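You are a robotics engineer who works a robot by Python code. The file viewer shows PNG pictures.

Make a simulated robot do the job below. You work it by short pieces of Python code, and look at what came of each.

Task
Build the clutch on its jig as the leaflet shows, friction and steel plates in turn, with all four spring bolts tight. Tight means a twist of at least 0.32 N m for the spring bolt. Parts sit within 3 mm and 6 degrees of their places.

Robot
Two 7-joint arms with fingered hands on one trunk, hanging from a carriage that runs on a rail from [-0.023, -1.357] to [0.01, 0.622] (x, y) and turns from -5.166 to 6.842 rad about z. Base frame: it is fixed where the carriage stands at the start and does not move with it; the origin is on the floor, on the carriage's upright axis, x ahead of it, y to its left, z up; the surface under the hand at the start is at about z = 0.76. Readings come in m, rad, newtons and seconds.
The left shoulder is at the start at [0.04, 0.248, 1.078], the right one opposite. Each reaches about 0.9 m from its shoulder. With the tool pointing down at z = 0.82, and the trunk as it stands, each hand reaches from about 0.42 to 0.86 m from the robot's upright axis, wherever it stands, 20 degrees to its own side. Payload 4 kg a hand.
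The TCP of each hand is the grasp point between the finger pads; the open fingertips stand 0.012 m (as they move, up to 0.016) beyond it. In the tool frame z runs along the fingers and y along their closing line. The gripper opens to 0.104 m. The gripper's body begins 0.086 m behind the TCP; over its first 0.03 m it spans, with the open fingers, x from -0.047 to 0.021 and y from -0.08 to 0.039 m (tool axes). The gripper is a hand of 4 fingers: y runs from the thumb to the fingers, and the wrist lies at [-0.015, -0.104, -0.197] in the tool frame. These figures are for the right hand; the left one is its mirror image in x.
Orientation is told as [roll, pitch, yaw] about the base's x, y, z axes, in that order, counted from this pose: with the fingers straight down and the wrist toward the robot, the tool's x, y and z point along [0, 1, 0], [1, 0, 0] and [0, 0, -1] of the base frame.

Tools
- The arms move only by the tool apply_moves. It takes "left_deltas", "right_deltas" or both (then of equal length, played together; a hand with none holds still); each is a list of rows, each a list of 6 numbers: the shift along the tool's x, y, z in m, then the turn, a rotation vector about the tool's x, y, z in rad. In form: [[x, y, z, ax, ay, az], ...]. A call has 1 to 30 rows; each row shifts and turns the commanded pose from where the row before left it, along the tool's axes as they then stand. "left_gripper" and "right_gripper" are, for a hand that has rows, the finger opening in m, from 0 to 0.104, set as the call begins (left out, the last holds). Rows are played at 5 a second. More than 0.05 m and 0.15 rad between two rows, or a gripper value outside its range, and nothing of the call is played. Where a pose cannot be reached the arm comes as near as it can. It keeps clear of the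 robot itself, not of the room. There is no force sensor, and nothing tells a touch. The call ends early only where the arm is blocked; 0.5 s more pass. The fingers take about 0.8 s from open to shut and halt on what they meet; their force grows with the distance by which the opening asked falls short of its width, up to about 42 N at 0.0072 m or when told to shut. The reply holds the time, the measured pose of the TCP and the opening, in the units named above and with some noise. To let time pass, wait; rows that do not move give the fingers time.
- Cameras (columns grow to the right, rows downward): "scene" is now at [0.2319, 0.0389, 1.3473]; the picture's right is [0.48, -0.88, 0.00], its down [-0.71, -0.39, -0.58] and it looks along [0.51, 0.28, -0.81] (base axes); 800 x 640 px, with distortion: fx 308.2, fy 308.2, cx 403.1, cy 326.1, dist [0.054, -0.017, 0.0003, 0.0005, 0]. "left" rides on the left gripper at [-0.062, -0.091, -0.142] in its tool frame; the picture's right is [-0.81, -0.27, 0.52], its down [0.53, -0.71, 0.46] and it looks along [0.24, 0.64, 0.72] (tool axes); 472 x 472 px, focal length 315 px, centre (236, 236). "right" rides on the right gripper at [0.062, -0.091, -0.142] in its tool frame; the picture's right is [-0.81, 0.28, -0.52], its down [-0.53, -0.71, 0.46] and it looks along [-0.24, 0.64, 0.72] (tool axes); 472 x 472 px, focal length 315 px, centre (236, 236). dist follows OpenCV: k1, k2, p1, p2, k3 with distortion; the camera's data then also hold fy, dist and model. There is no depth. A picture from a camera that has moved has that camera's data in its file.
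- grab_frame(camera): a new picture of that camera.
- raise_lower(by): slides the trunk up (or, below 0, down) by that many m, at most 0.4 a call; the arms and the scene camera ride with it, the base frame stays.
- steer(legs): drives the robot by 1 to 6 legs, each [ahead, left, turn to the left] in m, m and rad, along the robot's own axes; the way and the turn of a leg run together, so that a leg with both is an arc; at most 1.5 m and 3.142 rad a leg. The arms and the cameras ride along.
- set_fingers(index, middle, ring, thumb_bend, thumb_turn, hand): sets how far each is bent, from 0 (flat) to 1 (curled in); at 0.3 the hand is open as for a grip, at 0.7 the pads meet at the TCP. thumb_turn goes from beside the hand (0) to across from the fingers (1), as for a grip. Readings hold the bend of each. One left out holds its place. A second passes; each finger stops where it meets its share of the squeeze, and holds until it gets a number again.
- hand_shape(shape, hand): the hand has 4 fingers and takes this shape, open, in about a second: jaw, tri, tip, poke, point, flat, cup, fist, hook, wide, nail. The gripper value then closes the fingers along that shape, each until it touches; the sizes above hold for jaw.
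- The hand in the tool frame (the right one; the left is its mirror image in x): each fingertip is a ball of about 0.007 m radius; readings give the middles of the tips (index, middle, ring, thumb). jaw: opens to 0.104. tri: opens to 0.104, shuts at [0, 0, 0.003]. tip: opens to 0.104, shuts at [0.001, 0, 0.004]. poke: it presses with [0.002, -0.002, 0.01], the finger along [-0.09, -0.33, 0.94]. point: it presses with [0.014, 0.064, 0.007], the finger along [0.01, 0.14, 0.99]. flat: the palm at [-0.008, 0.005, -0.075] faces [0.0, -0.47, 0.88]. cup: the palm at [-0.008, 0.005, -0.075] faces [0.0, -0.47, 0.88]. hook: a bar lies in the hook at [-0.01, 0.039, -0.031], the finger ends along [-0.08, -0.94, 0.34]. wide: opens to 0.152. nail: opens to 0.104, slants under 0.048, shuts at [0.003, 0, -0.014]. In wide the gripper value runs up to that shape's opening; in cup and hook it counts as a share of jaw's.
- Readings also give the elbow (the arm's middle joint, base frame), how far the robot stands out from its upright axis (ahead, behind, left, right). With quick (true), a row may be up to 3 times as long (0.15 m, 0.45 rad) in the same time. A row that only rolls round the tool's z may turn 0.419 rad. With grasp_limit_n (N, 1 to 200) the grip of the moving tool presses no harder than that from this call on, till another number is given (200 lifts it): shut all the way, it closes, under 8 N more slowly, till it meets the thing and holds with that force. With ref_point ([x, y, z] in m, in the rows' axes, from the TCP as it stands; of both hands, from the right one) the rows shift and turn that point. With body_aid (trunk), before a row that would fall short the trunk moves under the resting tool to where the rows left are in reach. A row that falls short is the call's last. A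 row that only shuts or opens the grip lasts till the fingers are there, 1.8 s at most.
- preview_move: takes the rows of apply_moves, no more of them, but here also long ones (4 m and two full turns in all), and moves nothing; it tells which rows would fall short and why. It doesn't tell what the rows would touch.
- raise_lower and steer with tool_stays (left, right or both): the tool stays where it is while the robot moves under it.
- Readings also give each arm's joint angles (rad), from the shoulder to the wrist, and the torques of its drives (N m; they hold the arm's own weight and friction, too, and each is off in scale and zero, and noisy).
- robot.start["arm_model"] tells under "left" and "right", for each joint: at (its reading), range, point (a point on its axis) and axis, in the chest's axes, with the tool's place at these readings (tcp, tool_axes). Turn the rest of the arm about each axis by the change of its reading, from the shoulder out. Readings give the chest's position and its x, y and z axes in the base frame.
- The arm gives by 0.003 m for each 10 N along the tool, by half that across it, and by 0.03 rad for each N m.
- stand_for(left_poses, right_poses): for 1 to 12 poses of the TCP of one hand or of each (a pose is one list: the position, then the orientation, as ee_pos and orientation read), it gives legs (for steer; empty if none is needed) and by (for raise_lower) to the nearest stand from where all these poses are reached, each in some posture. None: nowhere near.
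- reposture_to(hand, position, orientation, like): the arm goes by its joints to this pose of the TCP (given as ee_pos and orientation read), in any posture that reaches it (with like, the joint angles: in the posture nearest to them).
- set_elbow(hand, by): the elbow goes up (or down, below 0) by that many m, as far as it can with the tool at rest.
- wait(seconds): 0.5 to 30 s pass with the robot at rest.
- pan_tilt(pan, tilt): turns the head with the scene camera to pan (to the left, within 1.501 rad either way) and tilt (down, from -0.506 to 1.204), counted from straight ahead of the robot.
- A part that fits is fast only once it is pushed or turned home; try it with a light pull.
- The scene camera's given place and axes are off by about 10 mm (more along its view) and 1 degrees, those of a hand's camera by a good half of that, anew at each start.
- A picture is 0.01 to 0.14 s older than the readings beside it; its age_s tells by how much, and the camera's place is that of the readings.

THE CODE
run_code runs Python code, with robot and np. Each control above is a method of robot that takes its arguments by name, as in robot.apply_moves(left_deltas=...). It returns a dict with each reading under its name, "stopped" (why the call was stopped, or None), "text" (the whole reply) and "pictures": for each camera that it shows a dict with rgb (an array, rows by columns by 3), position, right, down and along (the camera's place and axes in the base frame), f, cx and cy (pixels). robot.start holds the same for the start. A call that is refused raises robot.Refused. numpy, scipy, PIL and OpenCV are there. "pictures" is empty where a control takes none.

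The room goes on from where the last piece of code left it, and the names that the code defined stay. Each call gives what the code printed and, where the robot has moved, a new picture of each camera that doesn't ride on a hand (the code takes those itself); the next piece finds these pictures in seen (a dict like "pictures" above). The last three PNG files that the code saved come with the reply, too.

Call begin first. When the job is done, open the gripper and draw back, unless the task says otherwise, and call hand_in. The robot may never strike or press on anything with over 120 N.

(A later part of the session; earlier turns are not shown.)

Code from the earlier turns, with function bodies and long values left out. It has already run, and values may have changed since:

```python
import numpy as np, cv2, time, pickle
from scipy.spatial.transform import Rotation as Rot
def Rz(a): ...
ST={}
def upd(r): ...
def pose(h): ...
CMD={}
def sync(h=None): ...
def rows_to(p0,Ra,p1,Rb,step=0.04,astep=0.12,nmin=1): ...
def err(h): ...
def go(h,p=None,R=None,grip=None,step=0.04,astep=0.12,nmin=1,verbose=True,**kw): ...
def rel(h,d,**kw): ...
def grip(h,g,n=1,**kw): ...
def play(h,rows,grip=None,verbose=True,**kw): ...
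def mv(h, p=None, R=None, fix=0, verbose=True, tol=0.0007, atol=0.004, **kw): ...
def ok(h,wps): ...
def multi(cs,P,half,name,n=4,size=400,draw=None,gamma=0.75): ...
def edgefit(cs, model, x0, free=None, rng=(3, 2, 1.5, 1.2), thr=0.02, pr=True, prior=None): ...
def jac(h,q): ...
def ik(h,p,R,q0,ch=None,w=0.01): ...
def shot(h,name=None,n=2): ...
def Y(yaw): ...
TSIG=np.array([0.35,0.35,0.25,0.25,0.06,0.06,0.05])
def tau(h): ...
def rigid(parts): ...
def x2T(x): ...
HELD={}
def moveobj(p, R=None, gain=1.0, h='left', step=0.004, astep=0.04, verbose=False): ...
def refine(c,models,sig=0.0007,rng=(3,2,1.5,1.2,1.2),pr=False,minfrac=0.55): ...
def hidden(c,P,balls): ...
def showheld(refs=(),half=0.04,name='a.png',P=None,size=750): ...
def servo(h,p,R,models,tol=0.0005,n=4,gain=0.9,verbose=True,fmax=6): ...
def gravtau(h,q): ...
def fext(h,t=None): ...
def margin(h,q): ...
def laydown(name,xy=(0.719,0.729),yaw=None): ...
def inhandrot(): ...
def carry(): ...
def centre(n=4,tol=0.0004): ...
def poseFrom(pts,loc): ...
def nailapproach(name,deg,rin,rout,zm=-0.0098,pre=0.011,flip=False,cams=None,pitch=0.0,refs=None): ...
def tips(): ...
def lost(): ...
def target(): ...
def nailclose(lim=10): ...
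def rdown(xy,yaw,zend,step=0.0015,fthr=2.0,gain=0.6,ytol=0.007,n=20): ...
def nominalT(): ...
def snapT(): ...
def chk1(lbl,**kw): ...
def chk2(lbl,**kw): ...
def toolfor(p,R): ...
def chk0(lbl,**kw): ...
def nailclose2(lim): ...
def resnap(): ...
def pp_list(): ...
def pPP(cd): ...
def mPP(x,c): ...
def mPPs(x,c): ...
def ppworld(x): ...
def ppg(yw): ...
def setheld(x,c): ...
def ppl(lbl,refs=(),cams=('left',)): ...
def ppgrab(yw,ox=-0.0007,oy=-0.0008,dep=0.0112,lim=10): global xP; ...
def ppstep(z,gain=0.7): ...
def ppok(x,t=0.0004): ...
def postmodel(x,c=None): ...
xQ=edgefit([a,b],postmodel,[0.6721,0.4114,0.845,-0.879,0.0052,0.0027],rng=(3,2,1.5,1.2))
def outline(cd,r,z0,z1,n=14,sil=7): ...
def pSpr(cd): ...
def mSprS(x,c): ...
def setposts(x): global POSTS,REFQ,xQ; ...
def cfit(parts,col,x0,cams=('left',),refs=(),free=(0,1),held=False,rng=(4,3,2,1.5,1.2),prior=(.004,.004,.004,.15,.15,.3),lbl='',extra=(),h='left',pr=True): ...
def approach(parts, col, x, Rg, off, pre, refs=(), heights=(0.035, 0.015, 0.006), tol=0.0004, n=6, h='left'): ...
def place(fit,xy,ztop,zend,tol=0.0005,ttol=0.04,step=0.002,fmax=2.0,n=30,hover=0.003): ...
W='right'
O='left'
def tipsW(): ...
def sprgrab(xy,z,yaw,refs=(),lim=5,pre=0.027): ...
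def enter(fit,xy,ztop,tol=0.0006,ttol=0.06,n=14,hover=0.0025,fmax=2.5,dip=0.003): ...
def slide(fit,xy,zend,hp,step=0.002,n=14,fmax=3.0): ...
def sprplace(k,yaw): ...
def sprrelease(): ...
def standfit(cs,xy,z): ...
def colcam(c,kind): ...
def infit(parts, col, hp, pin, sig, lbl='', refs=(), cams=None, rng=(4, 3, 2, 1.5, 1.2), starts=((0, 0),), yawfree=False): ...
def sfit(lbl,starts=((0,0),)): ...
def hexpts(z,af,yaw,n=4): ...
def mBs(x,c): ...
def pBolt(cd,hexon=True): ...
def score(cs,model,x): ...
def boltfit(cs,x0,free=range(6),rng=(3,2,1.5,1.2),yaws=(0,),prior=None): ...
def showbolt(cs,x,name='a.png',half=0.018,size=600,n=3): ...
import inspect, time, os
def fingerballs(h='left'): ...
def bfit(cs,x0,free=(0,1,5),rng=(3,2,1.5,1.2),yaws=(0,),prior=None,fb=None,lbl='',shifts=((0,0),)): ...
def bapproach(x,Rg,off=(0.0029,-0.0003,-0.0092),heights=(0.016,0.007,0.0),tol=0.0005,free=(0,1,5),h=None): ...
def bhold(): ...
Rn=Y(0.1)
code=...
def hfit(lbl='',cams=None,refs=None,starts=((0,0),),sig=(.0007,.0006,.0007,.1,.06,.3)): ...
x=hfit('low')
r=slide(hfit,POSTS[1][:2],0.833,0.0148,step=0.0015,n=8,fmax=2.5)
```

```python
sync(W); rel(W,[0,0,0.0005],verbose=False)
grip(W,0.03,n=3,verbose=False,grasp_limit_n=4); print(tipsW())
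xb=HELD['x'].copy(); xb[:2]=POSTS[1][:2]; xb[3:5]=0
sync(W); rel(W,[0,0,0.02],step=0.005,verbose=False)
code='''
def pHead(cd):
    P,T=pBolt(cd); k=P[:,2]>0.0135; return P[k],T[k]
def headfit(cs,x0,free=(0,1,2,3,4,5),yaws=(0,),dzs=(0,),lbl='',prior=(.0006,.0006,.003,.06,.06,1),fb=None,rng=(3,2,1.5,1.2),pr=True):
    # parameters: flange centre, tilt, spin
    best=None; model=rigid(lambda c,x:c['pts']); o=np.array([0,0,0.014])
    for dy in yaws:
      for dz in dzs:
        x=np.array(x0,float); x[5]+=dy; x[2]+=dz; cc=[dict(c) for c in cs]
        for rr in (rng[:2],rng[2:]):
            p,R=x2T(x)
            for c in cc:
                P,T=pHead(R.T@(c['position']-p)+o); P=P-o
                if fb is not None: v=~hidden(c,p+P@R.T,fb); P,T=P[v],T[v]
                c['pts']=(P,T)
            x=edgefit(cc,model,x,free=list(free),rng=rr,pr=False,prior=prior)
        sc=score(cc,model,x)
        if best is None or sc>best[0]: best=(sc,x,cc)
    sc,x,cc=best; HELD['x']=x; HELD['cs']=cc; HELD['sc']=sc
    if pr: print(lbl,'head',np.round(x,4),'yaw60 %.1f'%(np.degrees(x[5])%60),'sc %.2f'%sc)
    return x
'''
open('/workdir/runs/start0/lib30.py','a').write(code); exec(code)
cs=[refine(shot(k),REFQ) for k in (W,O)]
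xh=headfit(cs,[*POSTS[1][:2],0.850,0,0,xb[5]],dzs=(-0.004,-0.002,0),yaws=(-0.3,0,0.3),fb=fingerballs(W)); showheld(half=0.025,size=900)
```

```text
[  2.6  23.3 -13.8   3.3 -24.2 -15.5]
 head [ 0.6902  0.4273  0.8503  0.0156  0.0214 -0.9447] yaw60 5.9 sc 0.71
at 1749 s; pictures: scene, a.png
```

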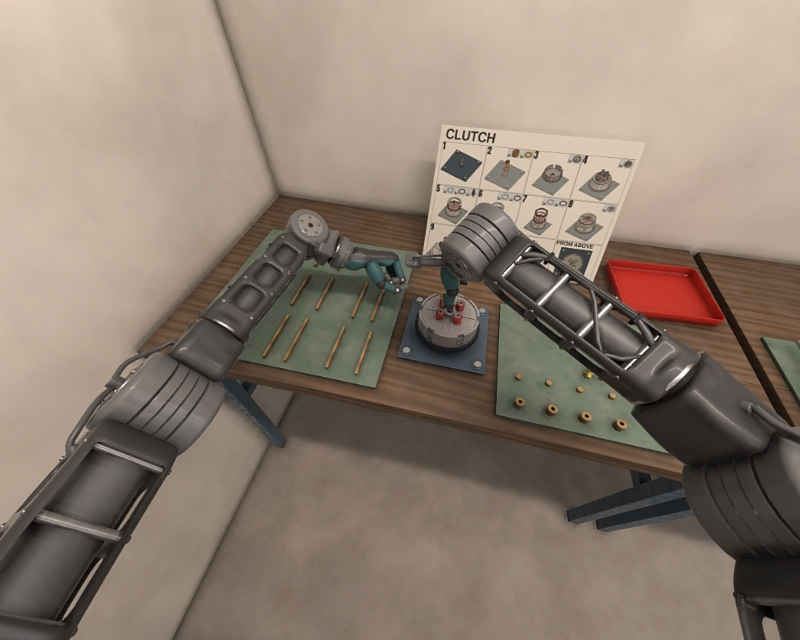

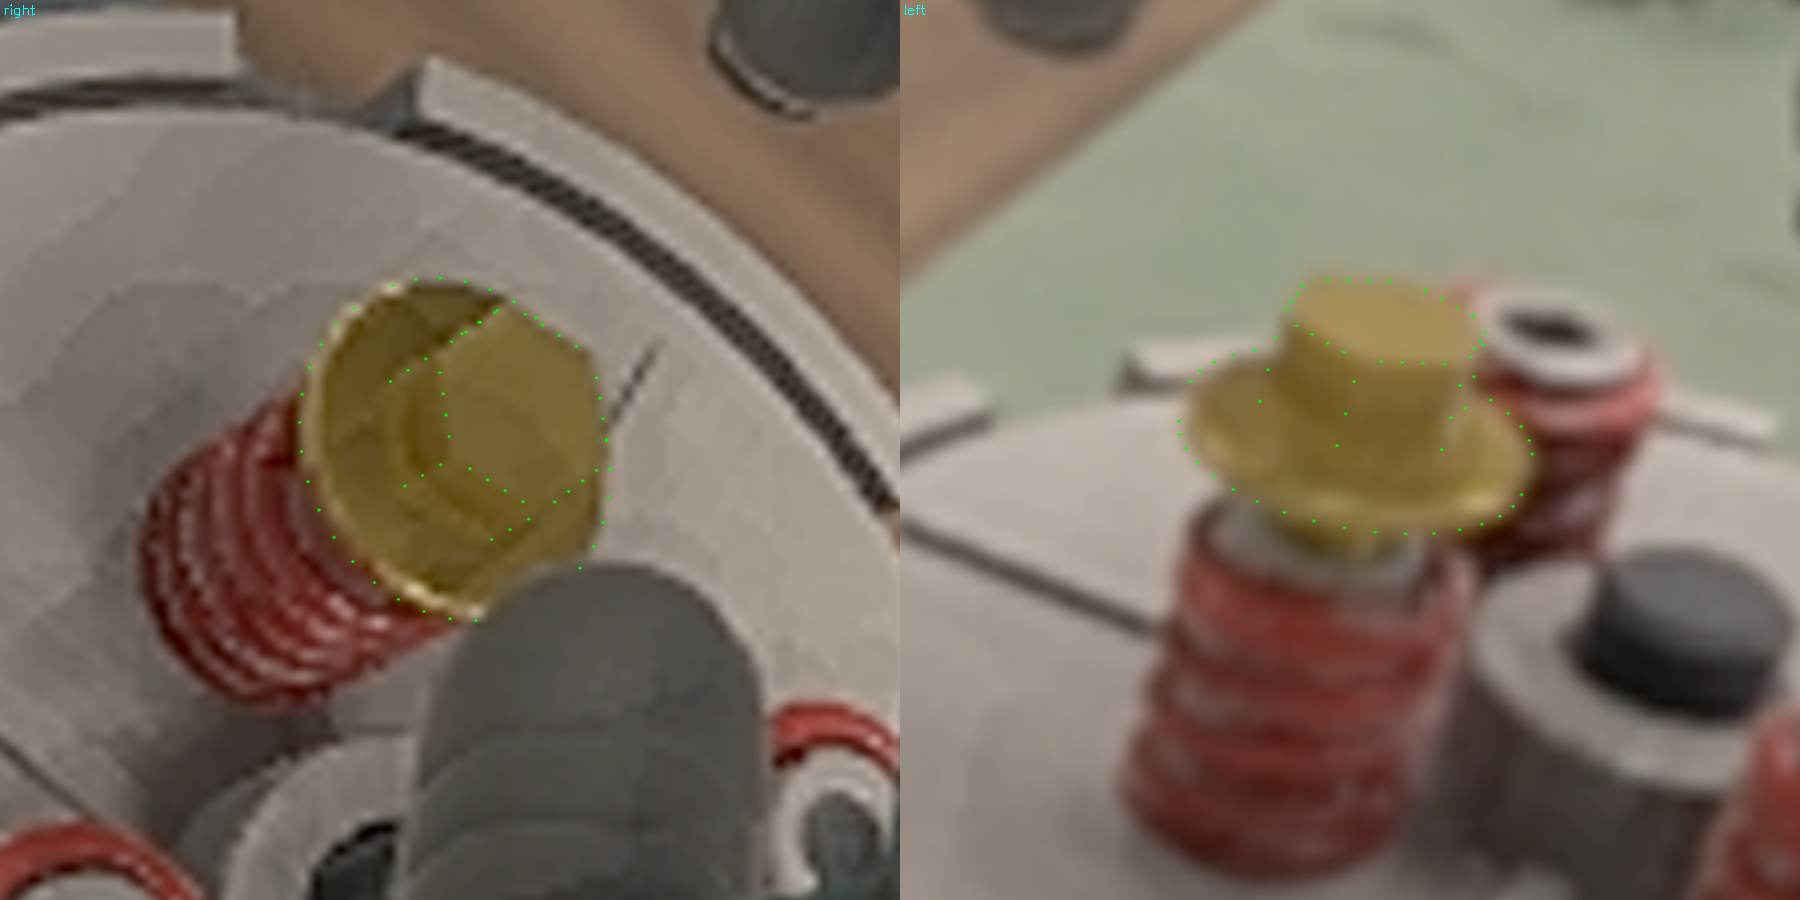

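```python
xb1=xh.copy()
sync(W); rel(W,[0,0,0.025],step=0.015,verbose=False)
upd(robot.hand_shape(shape='tip',hand=W)); grip(W,0.022,n=3,verbose=False,grasp_limit_n=5); print(tipsW())
for g in (0.016,0.010,0.006,0.022): grip(W,g,n=2,verbose=False); print(g,tipsW(),np.round(np.array(ST[W+'_fingertips'])[1:3]*1000))
print(TSIG)
P=np.array([*POSTS[1][:2],0.862])
q=np.array(ST[W+'_joint angles'])
for rng_ in (np.arange(0,2.7,0.3),np.arange(0,-1.7,-0.3)):
    qq=q.copy()
    for a in rng_:
        qq,e=ik(W,P,Y(a),qq); print(round(a,1),np.round(qq,2),round(e,4),margin(W,qq).min())
print(ok(W,[(P+[0,0,0.02],Y(a)) for a in (1.1,2.2,1.1,0,-0.95)]))
```

```text
[  0.8  17.6   4.5   0.2 -18.4   3. ]
0.016 [  0.6  14.7   4.1   0.  -15.6   2.9] [[-10.  -4. -47.]
 [-25.  -7. -55.]]
0.01 [  1.2  11.8   4.4  -0.4 -11.6   3.3] [[-10.  -4. -47.]
 [-25.  -7. -56.]]
0.006 [ 1.7  5.7  3.4 -0.7 -5.9  0.6] [[ -9.  -3. -52.]
 [-25.  -7. -58.]]
0.022 [ -0.2  17.6   3.8  -0.1 -18.9   2.2] [[ -9.  -4. -47.]
 [-26.  -7. -54.]]
[0.35 0.35 0.25 0.25 0.06 0.06 0.05]
0.0 [ 1.52  0.2  -1.38  1.2   0.92 -1.37  1.01] 0.0 0.6
0.3 [ 1.5   0.25 -1.34  1.22  1.03 -1.23  0.68] 0.0 0.66
0.6 [ 1.47  0.27 -1.27  1.18  1.2  -1.15  0.29] 0.0 0.67
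0.9 [ 1.44  0.24 -1.19  1.06  1.37 -1.16 -0.15] 0.0 0.64
1.2 [ 1.44  0.16 -1.11  0.86  1.53 -1.26 -0.59] 0.0 0.56
1.5 [ 1.5   0.   -1.05  0.51  1.63 -1.42 -1.05] 0.0 0.4
1.8 [ 1.59 -0.14 -1.12  0.18  1.77 -1.55 -1.46] 0.0753 0.15
2.1 [ 1.6  -0.15 -1.19  0.18  1.83 -1.64 -1.71] 0.1775 0.15
2.4 [ 1.62 -0.16 -1.3   0.18  1.9  -1.74 -1.96] 0.2697 0.15
2.7 [ 1.64 -0.19 -1.44  0.18  1.94 -1.82 -2.22] 0.3451 0.15
0.0 [ 1.52  0.2  -1.38  1.2   0.92 -1.37  1.01] 0.0 0.6
-0.3 [ 1.54  0.11 -1.41  1.12  0.86 -1.52  1.28] 0.0 0.49
-0.6 [ 1.56 -0.01 -1.42  0.96  0.83 -1.66  1.49] 0.0 0.35
-0.9 [ 1.58 -0.17 -1.42  0.69  0.81 -1.77  1.66] 0.0 0.23
-1.2 [ 1.64 -0.35 -1.57  0.34  0.99 -1.78  1.81] 0.0387 0.05
-1.5 [ 1.64 -0.35 -1.57  0.33  1.05 -1.87  2.06] 0.1419 0.05
right hand would fall short: row 2, 3 (row 2: the arm is stretched; short by 0.001 m and 0.646 rad; another posture of the arm reaches the last pose; with body_aid the robot looks for a place from which the rows are in reach)
False
at 1758 s; pictures: scene
```

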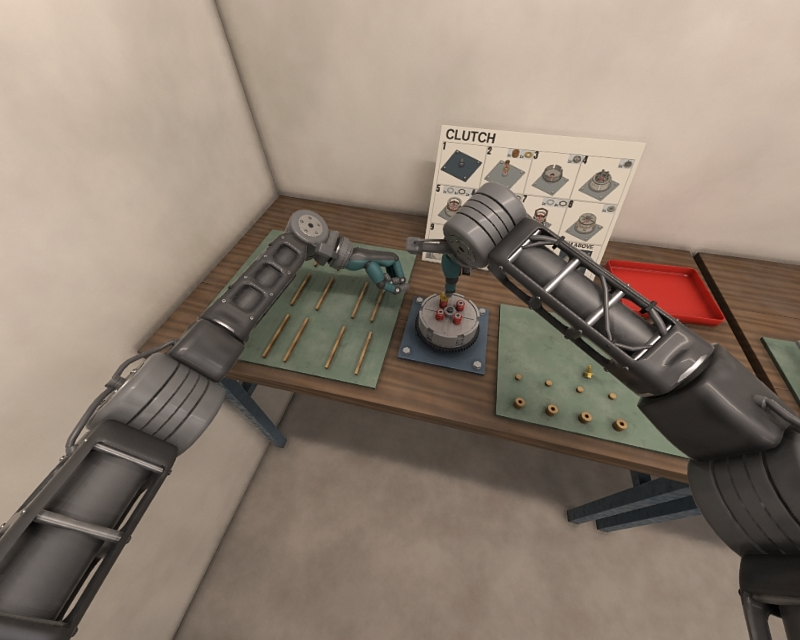

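```python
code='''
def wrench(h,t=None,t0=None,P=None):
    q=ST[h+'_joint angles']; J=jac(h,q).T; t=tau(h) if t is None else t; t0=gravtau(h,q) if t0 is None else t0
    w=-np.linalg.lstsq(J/TSIG[:,None],(t-t0)/TSIG,rcond=None)[0]
    if P is not None: w[3:]+=np.cross(pose(h)[0]-P,w[:3])
    return w
TOFF=np.array([0.0004,-0.0002,0.0034])
def hlook(xh,lbl='',yaws=(0,),dzs=(0,),free=(0,1,2,5),cams=None,pr=True):
    cs=[refine(shot(k),REFQ) for k in (cams or (W,O))]; x=np.array(xh); x[3:5]=0
    return headfit(cs,x,free=free,yaws=yaws,dzs=dzs,lbl=lbl,fb=fingerballs(W),pr=pr)
def toolat(xh,a,dz=0.0): return np.array([xh[0],xh[1],xh[2]+0.0016+0.0068+dz])-Y(a)@TOFF
'''
open('/workdir/runs/start0/lib30.py','a').write(code); exec(code)
a0=xb1[5]+2*np.pi/3; xh=xb1.copy(); xh[:2]=POSTS[1][:2]
mv(W,toolat(xh,a0,0.02),Y(a0),astep=0.14); mv(W,toolat(xh,a0,0.007),Y(a0),step=0.007)
c=servo(W,toolat(xh,a0,0.004),Y(a0),REFQ,gain=0.7,n=3); c=servo(W,toolat(xh,a0,0.0),Y(a0),REFQ,gain=0.7,n=3)
x=hlook(xh,'pre'); print(np.round(wrench(W),2))
grip(W,0.0,n=3,verbose=False,grasp_limit_n=6); print(tipsW(),ST[W+'_finger_gap'],np.round(wrench(W),2))
x=hlook(xh,'shut'); showheld(half=0.025,size=900)
```

```text
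right p [0.692  0.4293 0.8824] o [-0.001 -0.006  1.145] gap 0.0201 err mm [1.3 2.1 0.3] mrad [ 5. -3. -5.] t 1760.2
right p [0.6908 0.4257 0.8698] o [-0.006  0.003  1.154] gap 0.0201 err mm [ 0.1 -1.5  0.7] mrad [-5. -4.  4.] t 1761.1
  servo err mm [ 1.3 -1.2  4.2] mrad [-5. -5.  3.] F [-0.3 -0.4  0.2]
  servo err mm [-0.1 -0.4  0.7] mrad [ 3.  7. -6.] F [-0.2 -0.4 -0.7]
  servo err mm [ 0.3 -1.7  0.9] mrad [-5. -5.  3.] F [-0.1 -0.1 -0.1]
  servo err mm [ 0.  -0.4  1. ] mrad [2. 6. 3.] F [ 0.3 -0.3  0.1]
  servo err mm [ 0.  -0.4  5. ] mrad [2. 6. 3.] F [ 0.3 -0.3  0.1]
  servo err mm [ 0.1 -0.8  0.2] mrad [ 2. -1. -6.] F [-0.2 -0.5 -0.4]
  servo err mm [-0.1  0.7  1.6] mrad [-5. -5.  3.] F [-0.8 -0.9  1. ]
  servo err mm [-0.1 -0.   0.2] mrad [2. 6. 3.] F [ 0.4 -0.3 -0. ]
pre head [ 0.6904  0.4273  0.8503  0.      0.     -0.9586] yaw60 5.1 sc 0.70
[-2.46 -1.08 -0.24  0.14 -0.56 -0.32]
[  0.9   9.1   4.8  -0.2 -11.    2.1] 0.0019 [ 0.94  1.56  1.09 -0.06  0.    0.01]
shut head [ 0.6905  0.427   0.85    0.      0.     -1.0928] yaw60 57.4 sc 0.68
at 1766 s; pictures: scene, a.png
```

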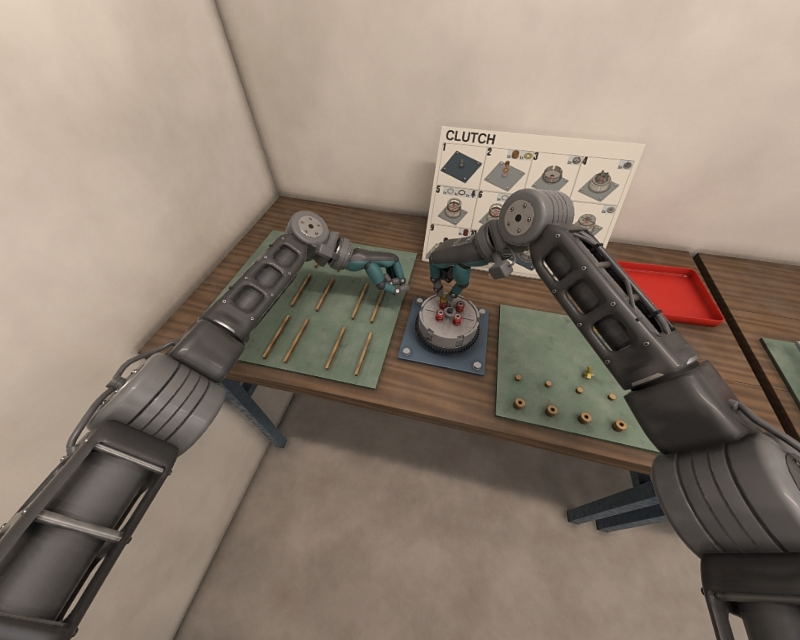

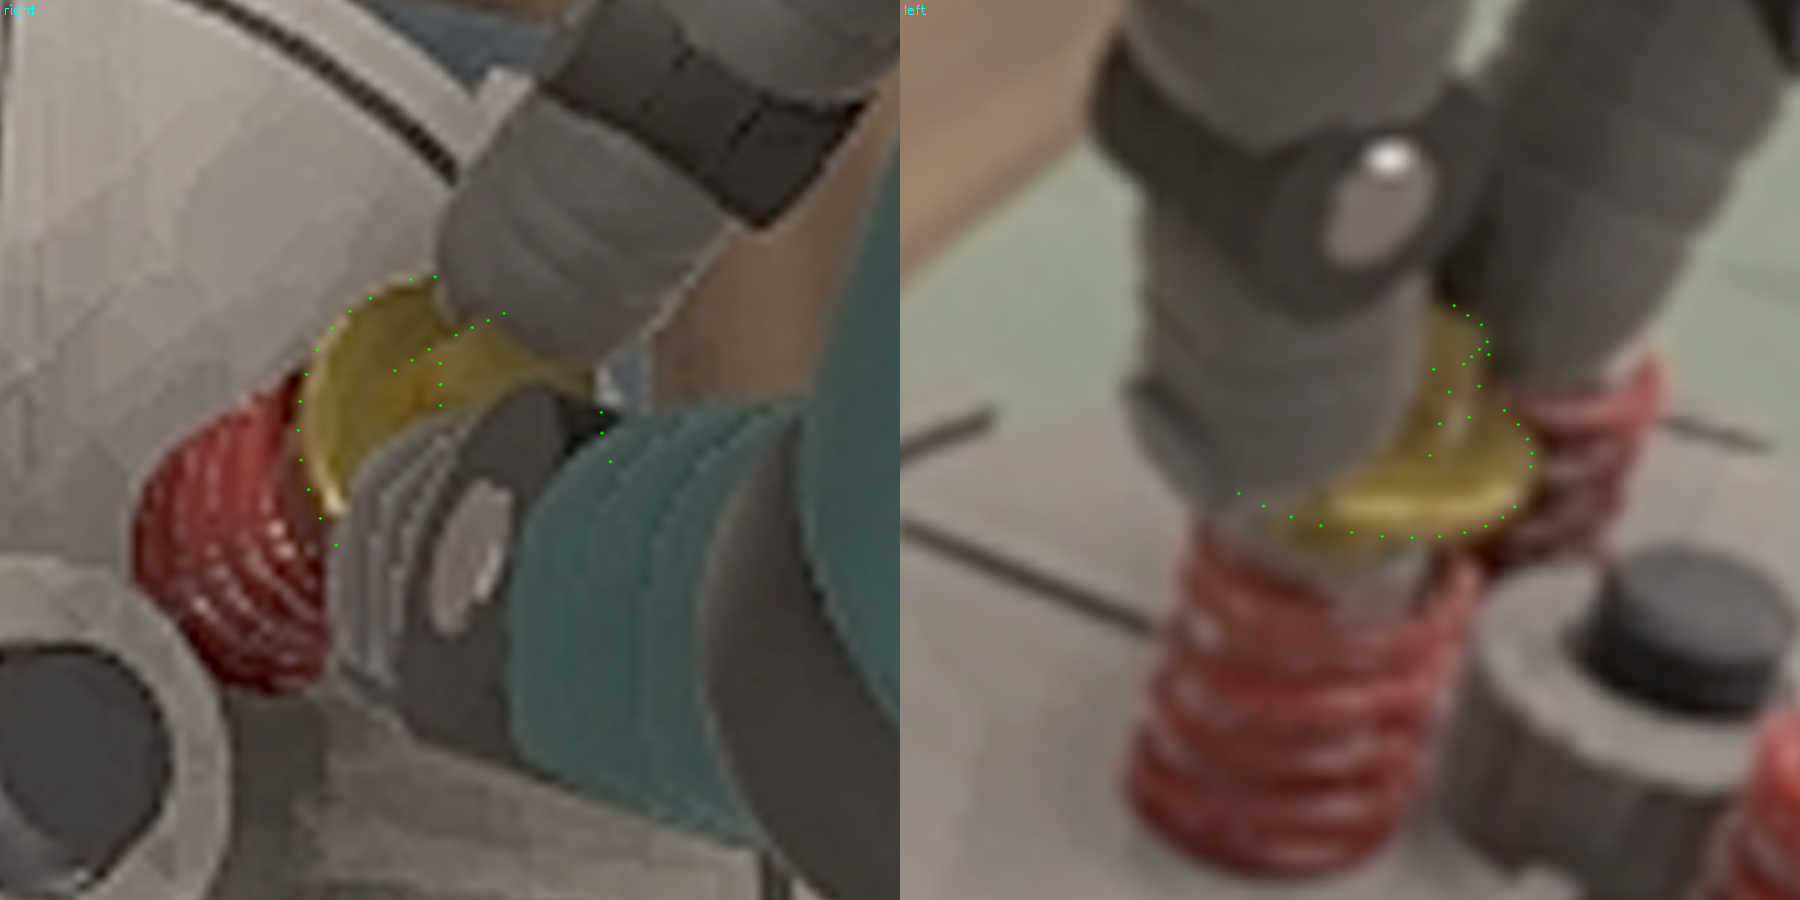

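```python
code='''
def rollrows(a0,a1,dz,da=0.15,off=None):
    off=TOFF if off is None else off; n=int(np.ceil(abs(a1-a0)/da-1e-9)); rows=[]
    p0,Ra=CMD[W]; ax=p0+Ra@off; Rs=Ra.copy()
    for i in range(1,n+1):
        Rb=Rz((a1-a0)*i/n)@Rs; p1=ax+[0,0,dz*i/n]-Rb@off
        rows.append([float(v) for v in [*(Ra.T@(p1-p0)),*Rot.from_matrix(Ra.T@Rb).as_rotvec()]]); p0,Ra=p1,Rb
    return rows
def hubang(cs):
    x=edgefit(cs,postmodel,xQ,rng=(2,1.5,1.2),free=[3],pr=False); return x[3]
'''
open('/workdir/runs/start0/lib30.py','a').write(code); exec(code)
ims=[]; a=a0; sync(W); rel(W,[0,0,-0.0006],verbose=False); x=xh.copy()
for i in range(4):
    play(W,rollrows(a,a-0.5236,-0.0002),verbose=False); a-=0.5236; x[5]-=0.5236
    print(round(a,2),tipsW(),ST[W+'_finger_gap'],'F',np.round(fext(W),1),'w',np.round(wrench(W),2),'err',np.round(err(W)[0]*1000,1))
    x=hlook(x,'roll'); ims+= [(W,HELD['cs'][0]),(O,HELD['cs'][1])]
multi(ims,xh[:3],0.025,'a.png',n=4,size=480)
```

```text
0.63 [  1.5   7.1   5.6  -0.9 -11.6   2.4] 0.0026 F [0.9 1.2 3.3] w [ 2.96  1.79  3.55 -0.11  0.44  0.17] err [0.2 0.7 0.4]
roll head [ 0.6904  0.4273  0.8502  0.      0.     -1.3939] yaw60 40.1 sc 0.54
0.1 [  2.1   7.9   5.    0.6 -10.9   1.5] 0.0036 F [1.7 1.6 3.4] w [-1.07 -1.05  3.02  0.56 -0.59  0.24] err [-0.2 -1.  -0.2]
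roll head [ 0.69    0.4271  0.8501  0.      0.     -2.2249] yaw60 52.5 sc 0.55
-0.42 [  0.9   8.5   5.7   0.7 -11.5   3.7] 0.0021 F [1.8 1.6 3.4] w [-1.38 -1.31  3.13  0.59 -0.63  0.43] err [ 0.1 -0.5  0. ]
roll head [ 0.6898  0.4273  0.85    0.      0.     -3.4801] yaw60 40.6 sc 0.42
-0.94 [  0.9   8.5   5.7   0.1 -12.    4.4] 0.0008 F [ 2.  -0.3  3.8] w [-2.06 -3.75  3.75  0.65 -0.78  0.67] err [ 0.7 -0.8 -1.4]
roll head [ 0.6899  0.4272  0.8498  0.      0.     -4.2156] yaw60 58.5 sc 0.45
at 1771 s; pictures: scene, a.png
```

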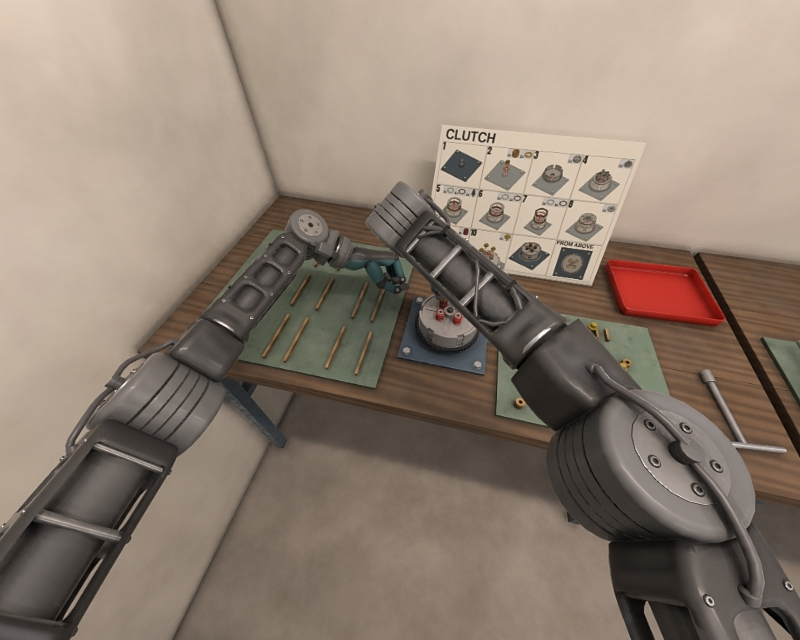

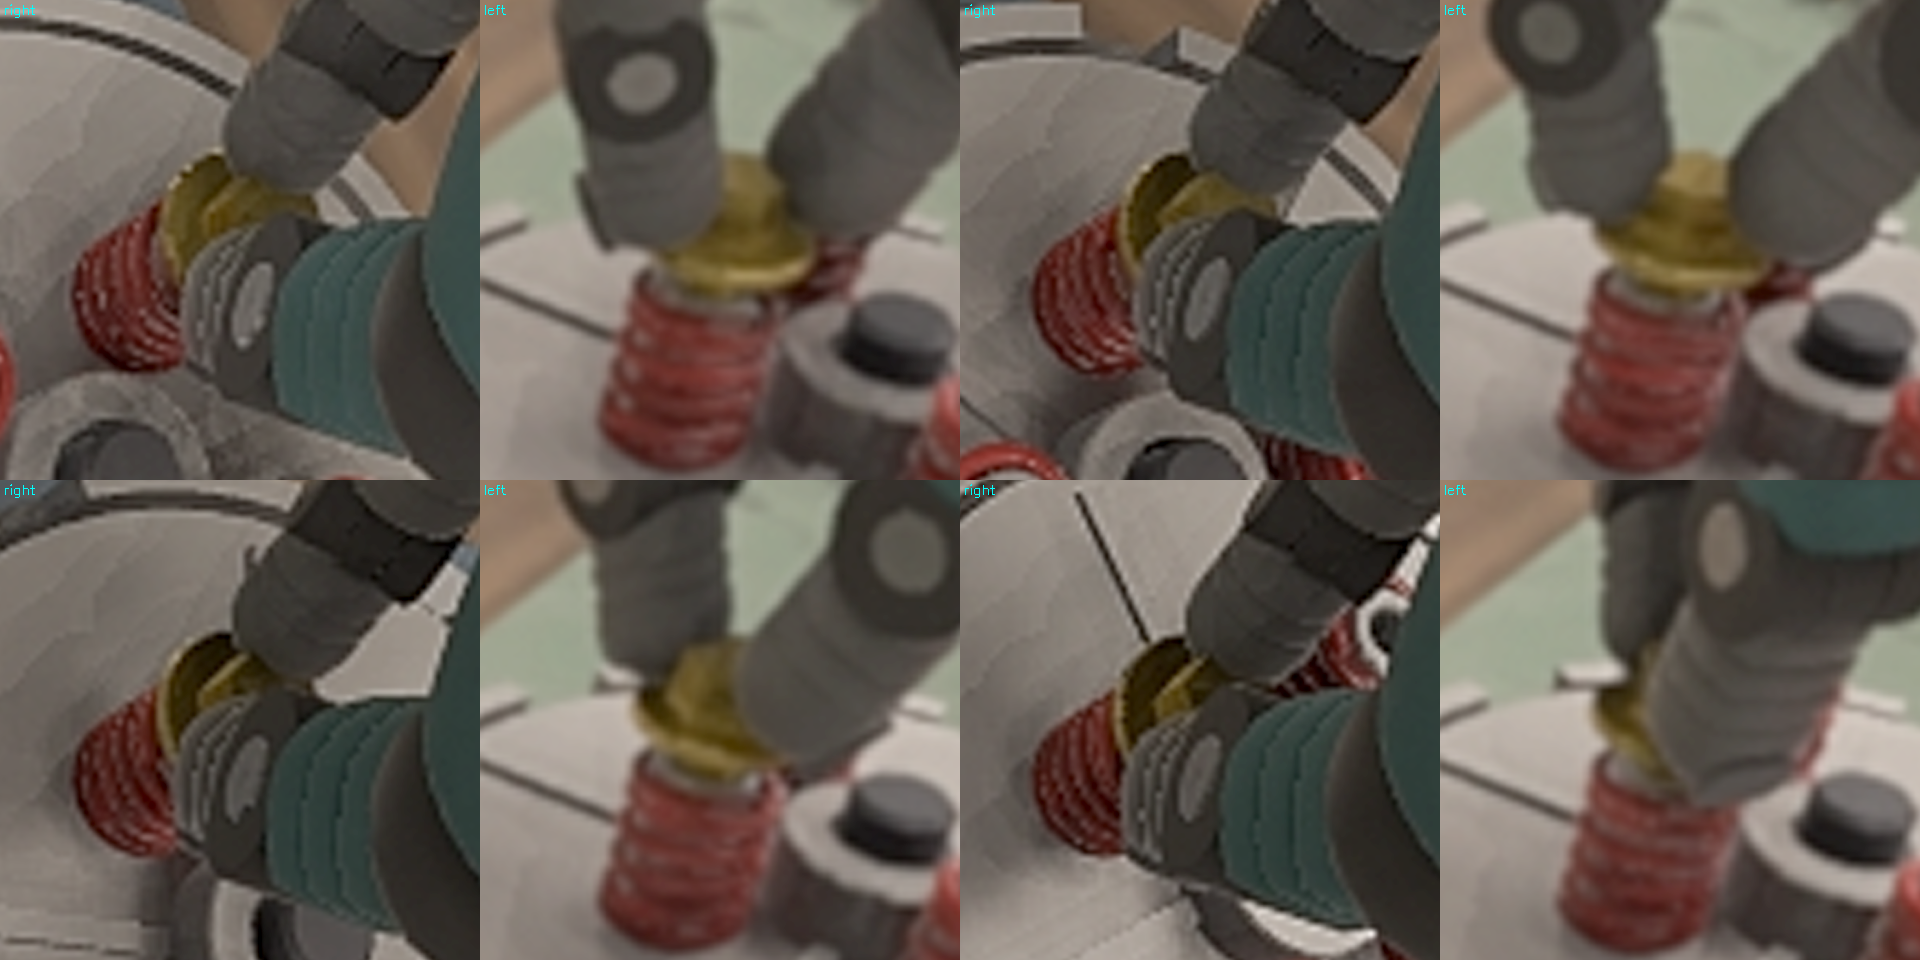

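```python
grip(W,0.022,n=2,verbose=False); print(tipsW()); sync(W); rel(W,[0,0,0.012],step=0.006,verbose=False)
play(W,rollrows(a,a+1.0,0.006,da=0.25),verbose=False); a+=1.0
x=hlook(xh,'after',yaws=(-0.35,0,0.35),free=(0,1,2,3,4,5)); print('hub',hubang(HELD['cs']),xQ); showheld(half=0.025,size=900)
```

```text
[ -0.2  19.    4.1   0.  -19.3   2.7]
after head [ 0.6901  0.4271  0.8498  0.0126  0.0208 -0.8504] yaw60 11.3 sc 0.76
hub -0.8486896246379707 [ 0.6721  0.4114  0.845  -0.8551  0.0054  0.0029]
at 1775 s; pictures: scene, a.png
```

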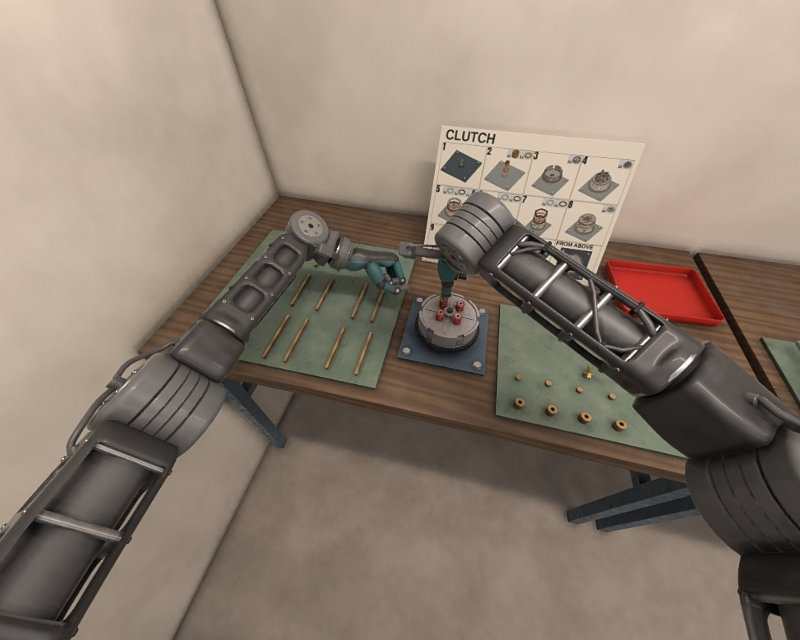

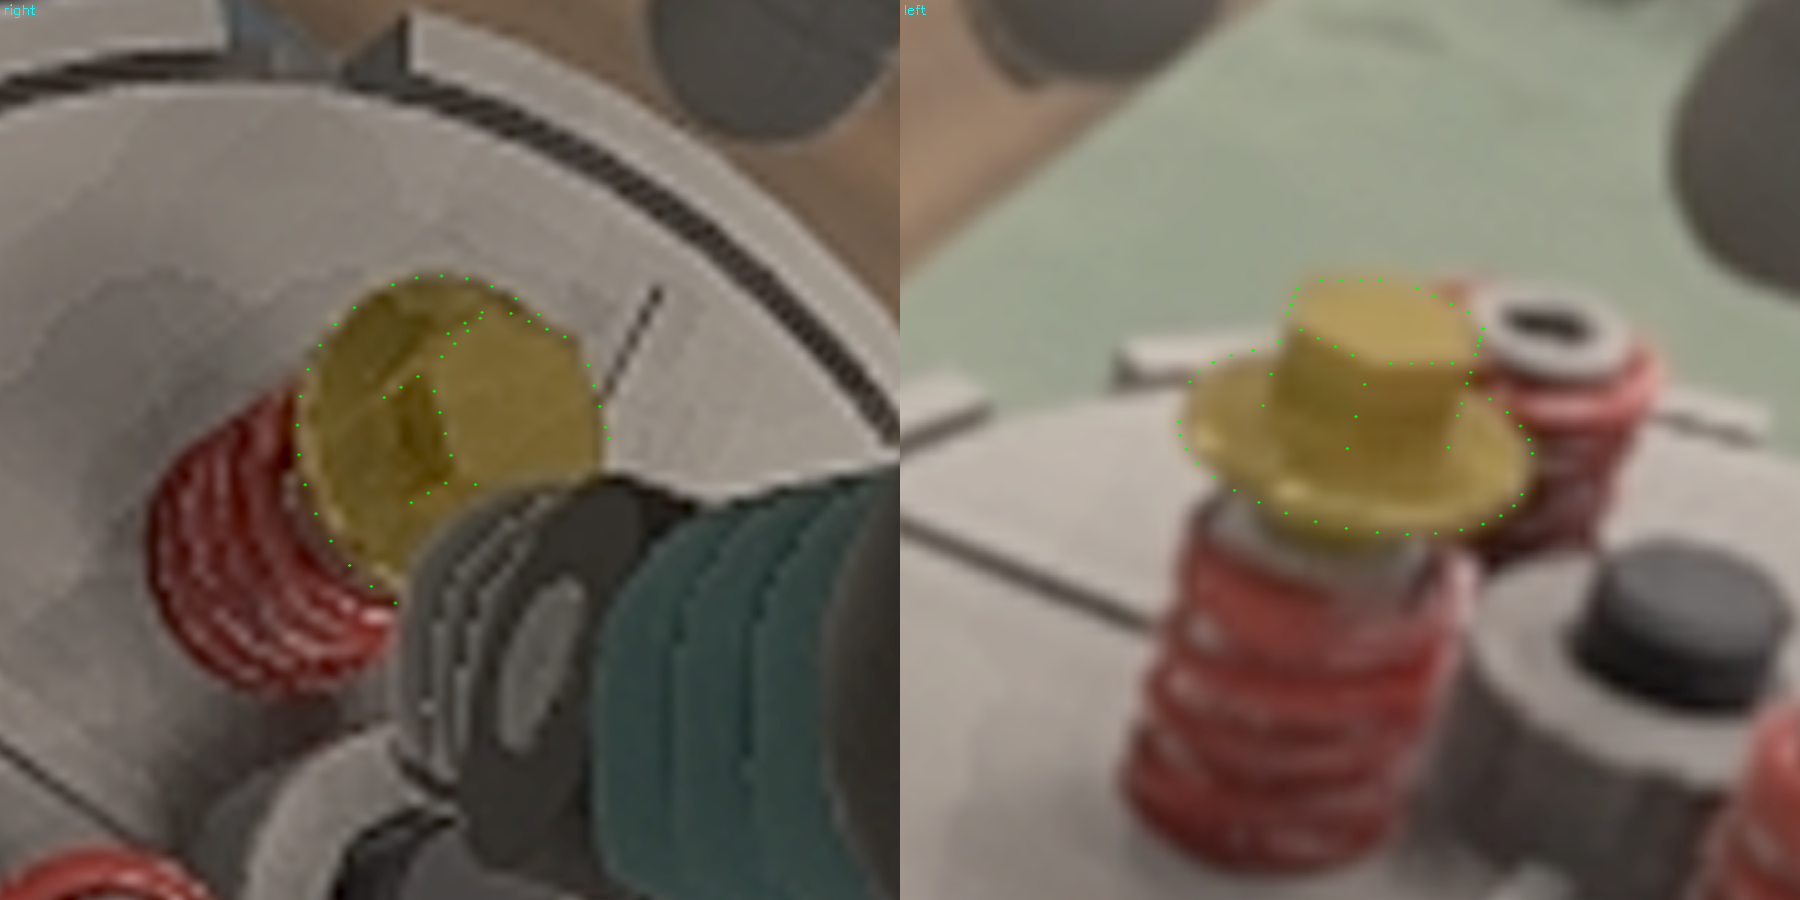

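```python
code='''
def flatnear(y,lo):
    return lo+(y-lo)%(np.pi/3)
def stroke(xh,amax=1.38,amin=-0.92,lim=6,pitch=0.0012,press=0.0005,da=0.2,verbose=True,full=True):
    a0=flatnear(xh[5],amax-np.pi/3); R=pose(W)[1]; ac=np.arctan2(R[1,1],R[0,1])
    sync(W); go(W,toolat(xh,ac,0.007),Y(ac),step=0.007,verbose=False) if pose(W)[0][2]<toolat(xh,ac,0.005)[2] else None
    if abs(a0-ac)>0.05: play(W,rollrows(ac,a0,0,da=0.3),verbose=False)
    sync(W); go(W,toolat(xh,a0,0.003),Y(a0),step=0.01,verbose=False)
    x=hlook(xh,'st',yaws=(-0.3,0,0.3),pr=False); x[:2]=0.5*(x[:2]+xh[:2]); hb=hubang(HELD['cs']); a1=a0+(x[5]-a0+np.pi/6)%(np.pi/3)-np.pi/6
    if a1>amax+0.06: a1=amax+0.06
    pt,Rt=HELD['cs'][0]['tool']; CMD[W]=(pt.copy(),Rt.copy()); go(W,toolat(x,a1,-press),Y(a1),step=0.004,verbose=False)
    e=err(W)[0]
    if np.linalg.norm(e[:2])>0.0011: p=CMD[W][0].copy(); sync(W); go(W,CMD[W][0]+(p-CMD[W][0])*0.7,Y(a1),verbose=False)
    grip(W,0.0,n=2,verbose=False,grasp_limit_n=lim); t1=tipsW()
    ae=max(amin,a1-2*np.pi/3-0.1)
    play(W,rollrows(a1,ae,-pitch*(a1-ae)/6.283,da=da),verbose=False); F=fext(W); t2=tipsW()
    grip(W,0.022,n=2,verbose=False)
    print('z %.4f xy'%x[2],np.round(x[:2],4),'flat %.2f (exp %.2f) sc %.2f hub %.3f'%(a1,a0,HELD['sc'],hb),'to %.2f'%ae,'F',np.round(F,1),t1[[0,1,3,4]],t2[[0,1,3,4]],'t %.0f'%ST['time_s'])
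    y=x.copy(); y[5]=ae+0.08; y[2]-=pitch*(a1-ae)/6.283; return y,x
'''
open('/workdir/runs/start0/lib30.py','a').write(code); exec(code)
t_=time.time(); xh=x.copy(); xh[3:5]=0
for i in range(4): xh,xm=stroke(xh)
print(time.time()-t_); showheld(half=0.025,size=700)
```

```text
z 0.8500 xy [0.6901 0.4273] flat 1.25 (exp 1.24) sc 0.75 hub -0.847 to -0.92 F [-3.4 -1.5  1.3] [  1.   10.1  -0.4 -11. ] [  1.   10.1  -0.9 -11.2] t 1785
z 0.8497 xy [0.6902 0.4274] flat 1.37 (exp 1.25) sc 0.71 hub -0.846 to -0.82 F [-1.   0.3  1. ] [  0.4  10.4   0.  -10.1] [  1.1   9.7  -0.1 -10.1] t 1796
z 0.8494 xy [0.6902 0.4275] flat 1.43 (exp 1.35) sc 0.68 hub -0.840 to -0.76 F [ 0.6 -1.1  0.9] [  1.    9.3  -0.6 -11.8] [  1.1   8.   -0.5 -12. ] t 1806
z 0.8491 xy [0.6902 0.4275] flat 0.43 (exp 0.37) sc 0.64 hub -0.846 to -0.92 F [1.7 0.1 0.4] [  0.9   7.7  -0.6 -11.6] [  1.5   8.8  -0.2 -12.1] t 1816
80.26139545440674
at 1816 s; pictures: scene, a.png
```

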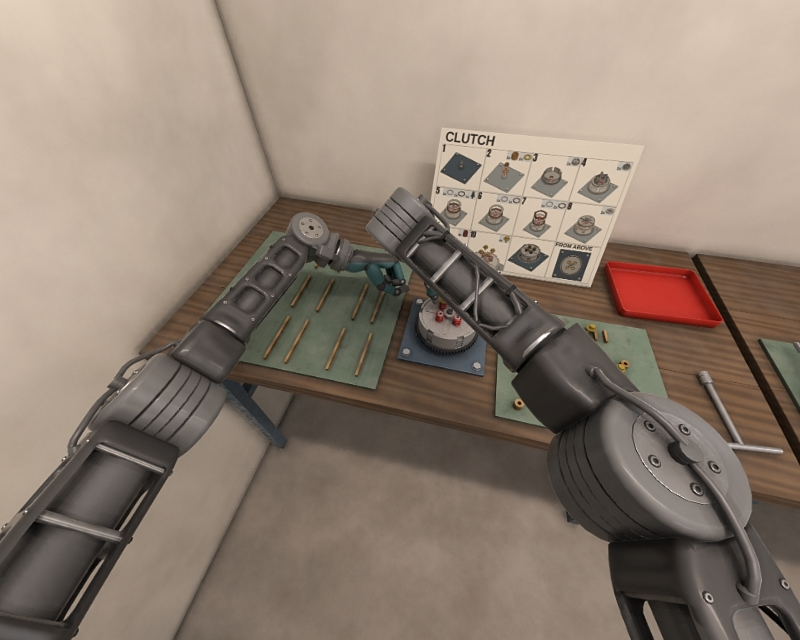

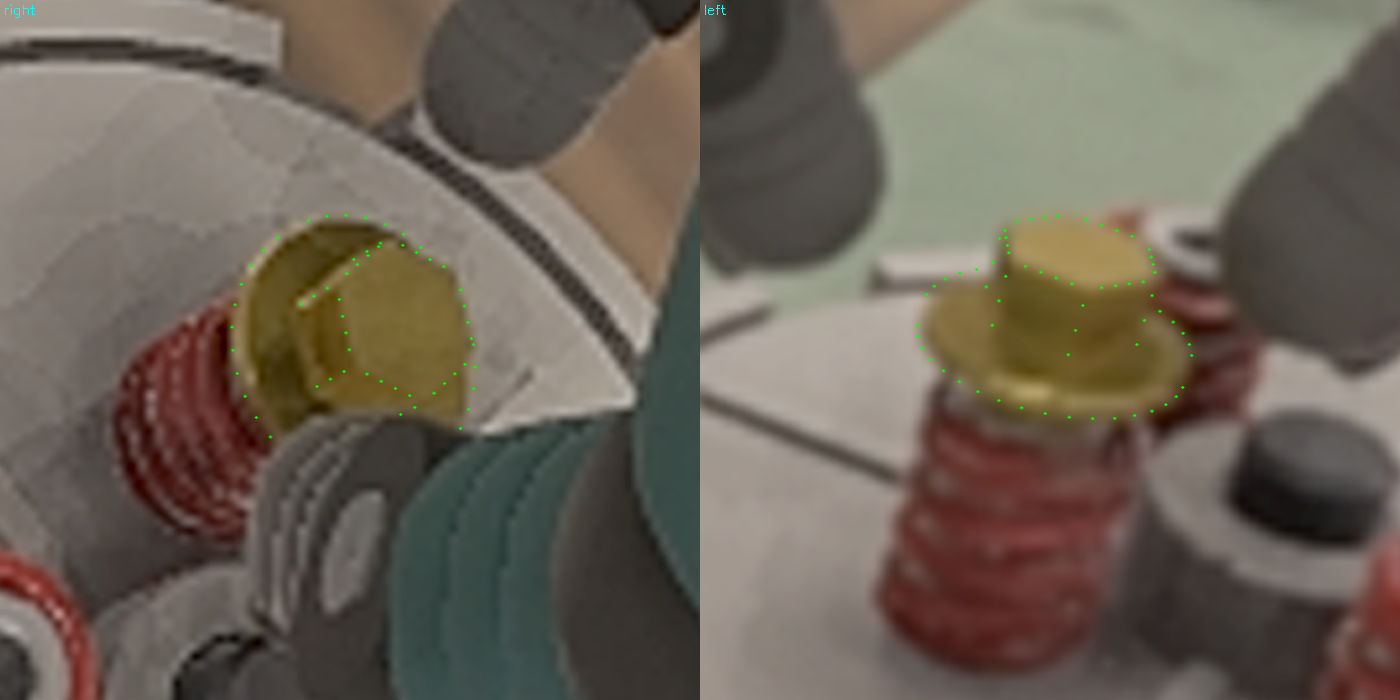

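```python
code='''
def stroke(xh,amax=1.45,amin=-0.92,lim=6,pitch=0.001,press=0.0005,da=0.26,slip=0.18,opn=0.022):
    a0=min(flatnear(xh[5],amax+0.12-np.pi/3),amax); R=pose(W)[1]; ac=np.arctan2(R[1,1],R[0,1])
    sync(W); rows=rows_to(*CMD[W],toolat(xh,ac,0.006),Y(ac),step=0.007); sv=(CMD[W][0].copy(),CMD[W][1].copy()); CMD[W]=(toolat(xh,ac,0.006),Y(ac))
    if abs(a0-ac)>0.02: rows+=rollrows(ac,a0,0,da=0.33)
    CMD[W]=sv; play(W,rows,verbose=False)
    sync(W); go(W,toolat(xh,a0,0.003),Y(a0),step=0.01,verbose=False)
    x=hlook(xh,'st',yaws=(-0.3,0,0.3),pr=False); x[:2]=0.5*(x[:2]+xh[:2]); hb=hubang(HELD['cs']); a1=a0+(x[5]-a0+np.pi/6)%(np.pi/3)-np.pi/6; af=a1
    a1=min(a1,amax)
    pt,Rt=HELD['cs'][0]['tool']; CMD[W]=(pt.copy(),Rt.copy()); go(W,toolat(x,a1,-press),Y(a1),step=0.004,verbose=False)
    e=err(W)[0]
    if np.linalg.norm(e[:2])>0.0011: p=CMD[W][0].copy(); sync(W); go(W,CMD[W][0]+(p-CMD[W][0])*0.7,Y(a1),verbose=False)
    grip(W,0.0,n=2,verbose=False,grasp_limit_n=lim); t1=tipsW()
    ae=amin
    play(W,rollrows(a1,ae,-pitch*(a1-ae)/6.283,da=da),verbose=False); F=fext(W); t2=tipsW()
    grip(W,opn,n=2,verbose=False)
    print('z %.4f xy'%x[2],np.round(x[:2],4),'flat %.2f (exp %.2f) sc %.2f hub %.3f'%(af,a0,HELD['sc'],hb),'to %.2f'%ae,'F',np.round(F,1),t1[[0,1,3,4]],t2[[0,1,3,4]],'t %.0f'%ST['time_s'])
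    y=x.copy(); y[5]=ae+slip; y[2]-=pitch*(a1-ae-slip)/6.283; return y,x
'''
open('/workdir/runs/start0/lib30.py','a').write(code); exec(code)
t_=time.time(); xh[5]=-0.74
for i in range(7): xh,xm=stroke(xh)
print(time.time()-t_); showheld(half=0.025,size=700)
```

```text
z 0.8489 xy [0.6901 0.4275] flat 1.31 (exp 1.35) sc 0.72 hub -0.843 to -0.92 F [0.3 0.8 3.1] [  1.1   9.7   0.3 -10.7] [ 0.5 11.4  0.1 -9.4] t 1826
z 0.8485 xy [0.6901 0.4275] flat 1.31 (exp 1.35) sc 0.76 hub -0.842 to -0.92 F [-0.6 -1.1  4. ] [  2.5   7.8  -0.3 -11.9] [  2.5   7.8   0.9 -11.7] t 1836
z 0.8481 xy [0.69   0.4275] flat 1.27 (exp 1.35) sc 0.73 hub -0.835 to -0.92 F [1.3 0.4 5.3] [  2.    8.7   0.4 -11.9] [ 2.3  4.4  0.2 -6.9] t 1845
z 0.8481 xy [0.69   0.4276] flat 1.76 (exp 1.35) sc 0.69 hub -0.835 to -0.92 F [ 1.2 -0.3  0.6] [  1.1   9.9   0.6 -11.6] [  1.1   9.9   1.2 -11. ] t 1854
z 0.8477 xy [0.69   0.4276] flat 1.32 (exp 1.35) sc 0.76 hub -0.838 to -0.92 F [ 0.2 -1.   2.6] [  1.5   7.8   0.7 -12.1] [  1.9   8.3   0.1 -10.3] t 1865
z 0.8473 xy [0.6901 0.4276] flat 1.36 (exp 1.35) sc 0.72 hub -0.840 to -0.92 F [1.1 1.8 2.4] [  0.7   8.7   0.3 -12.5] [  2.7   8.8   0.3 -12.5] t 1874
z 0.8470 xy [0.6901 0.4274] flat 1.30 (exp 1.35) sc 0.73 hub -0.848 to -0.92 F [-0.8 -0.6  0.5] [  0.6   9.1  -0.2 -10.8] [ 0.7  9.7  0.2 -9.9] t 1885
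156.61074900627136
at 1885 s; pictures: scene, a.png
```

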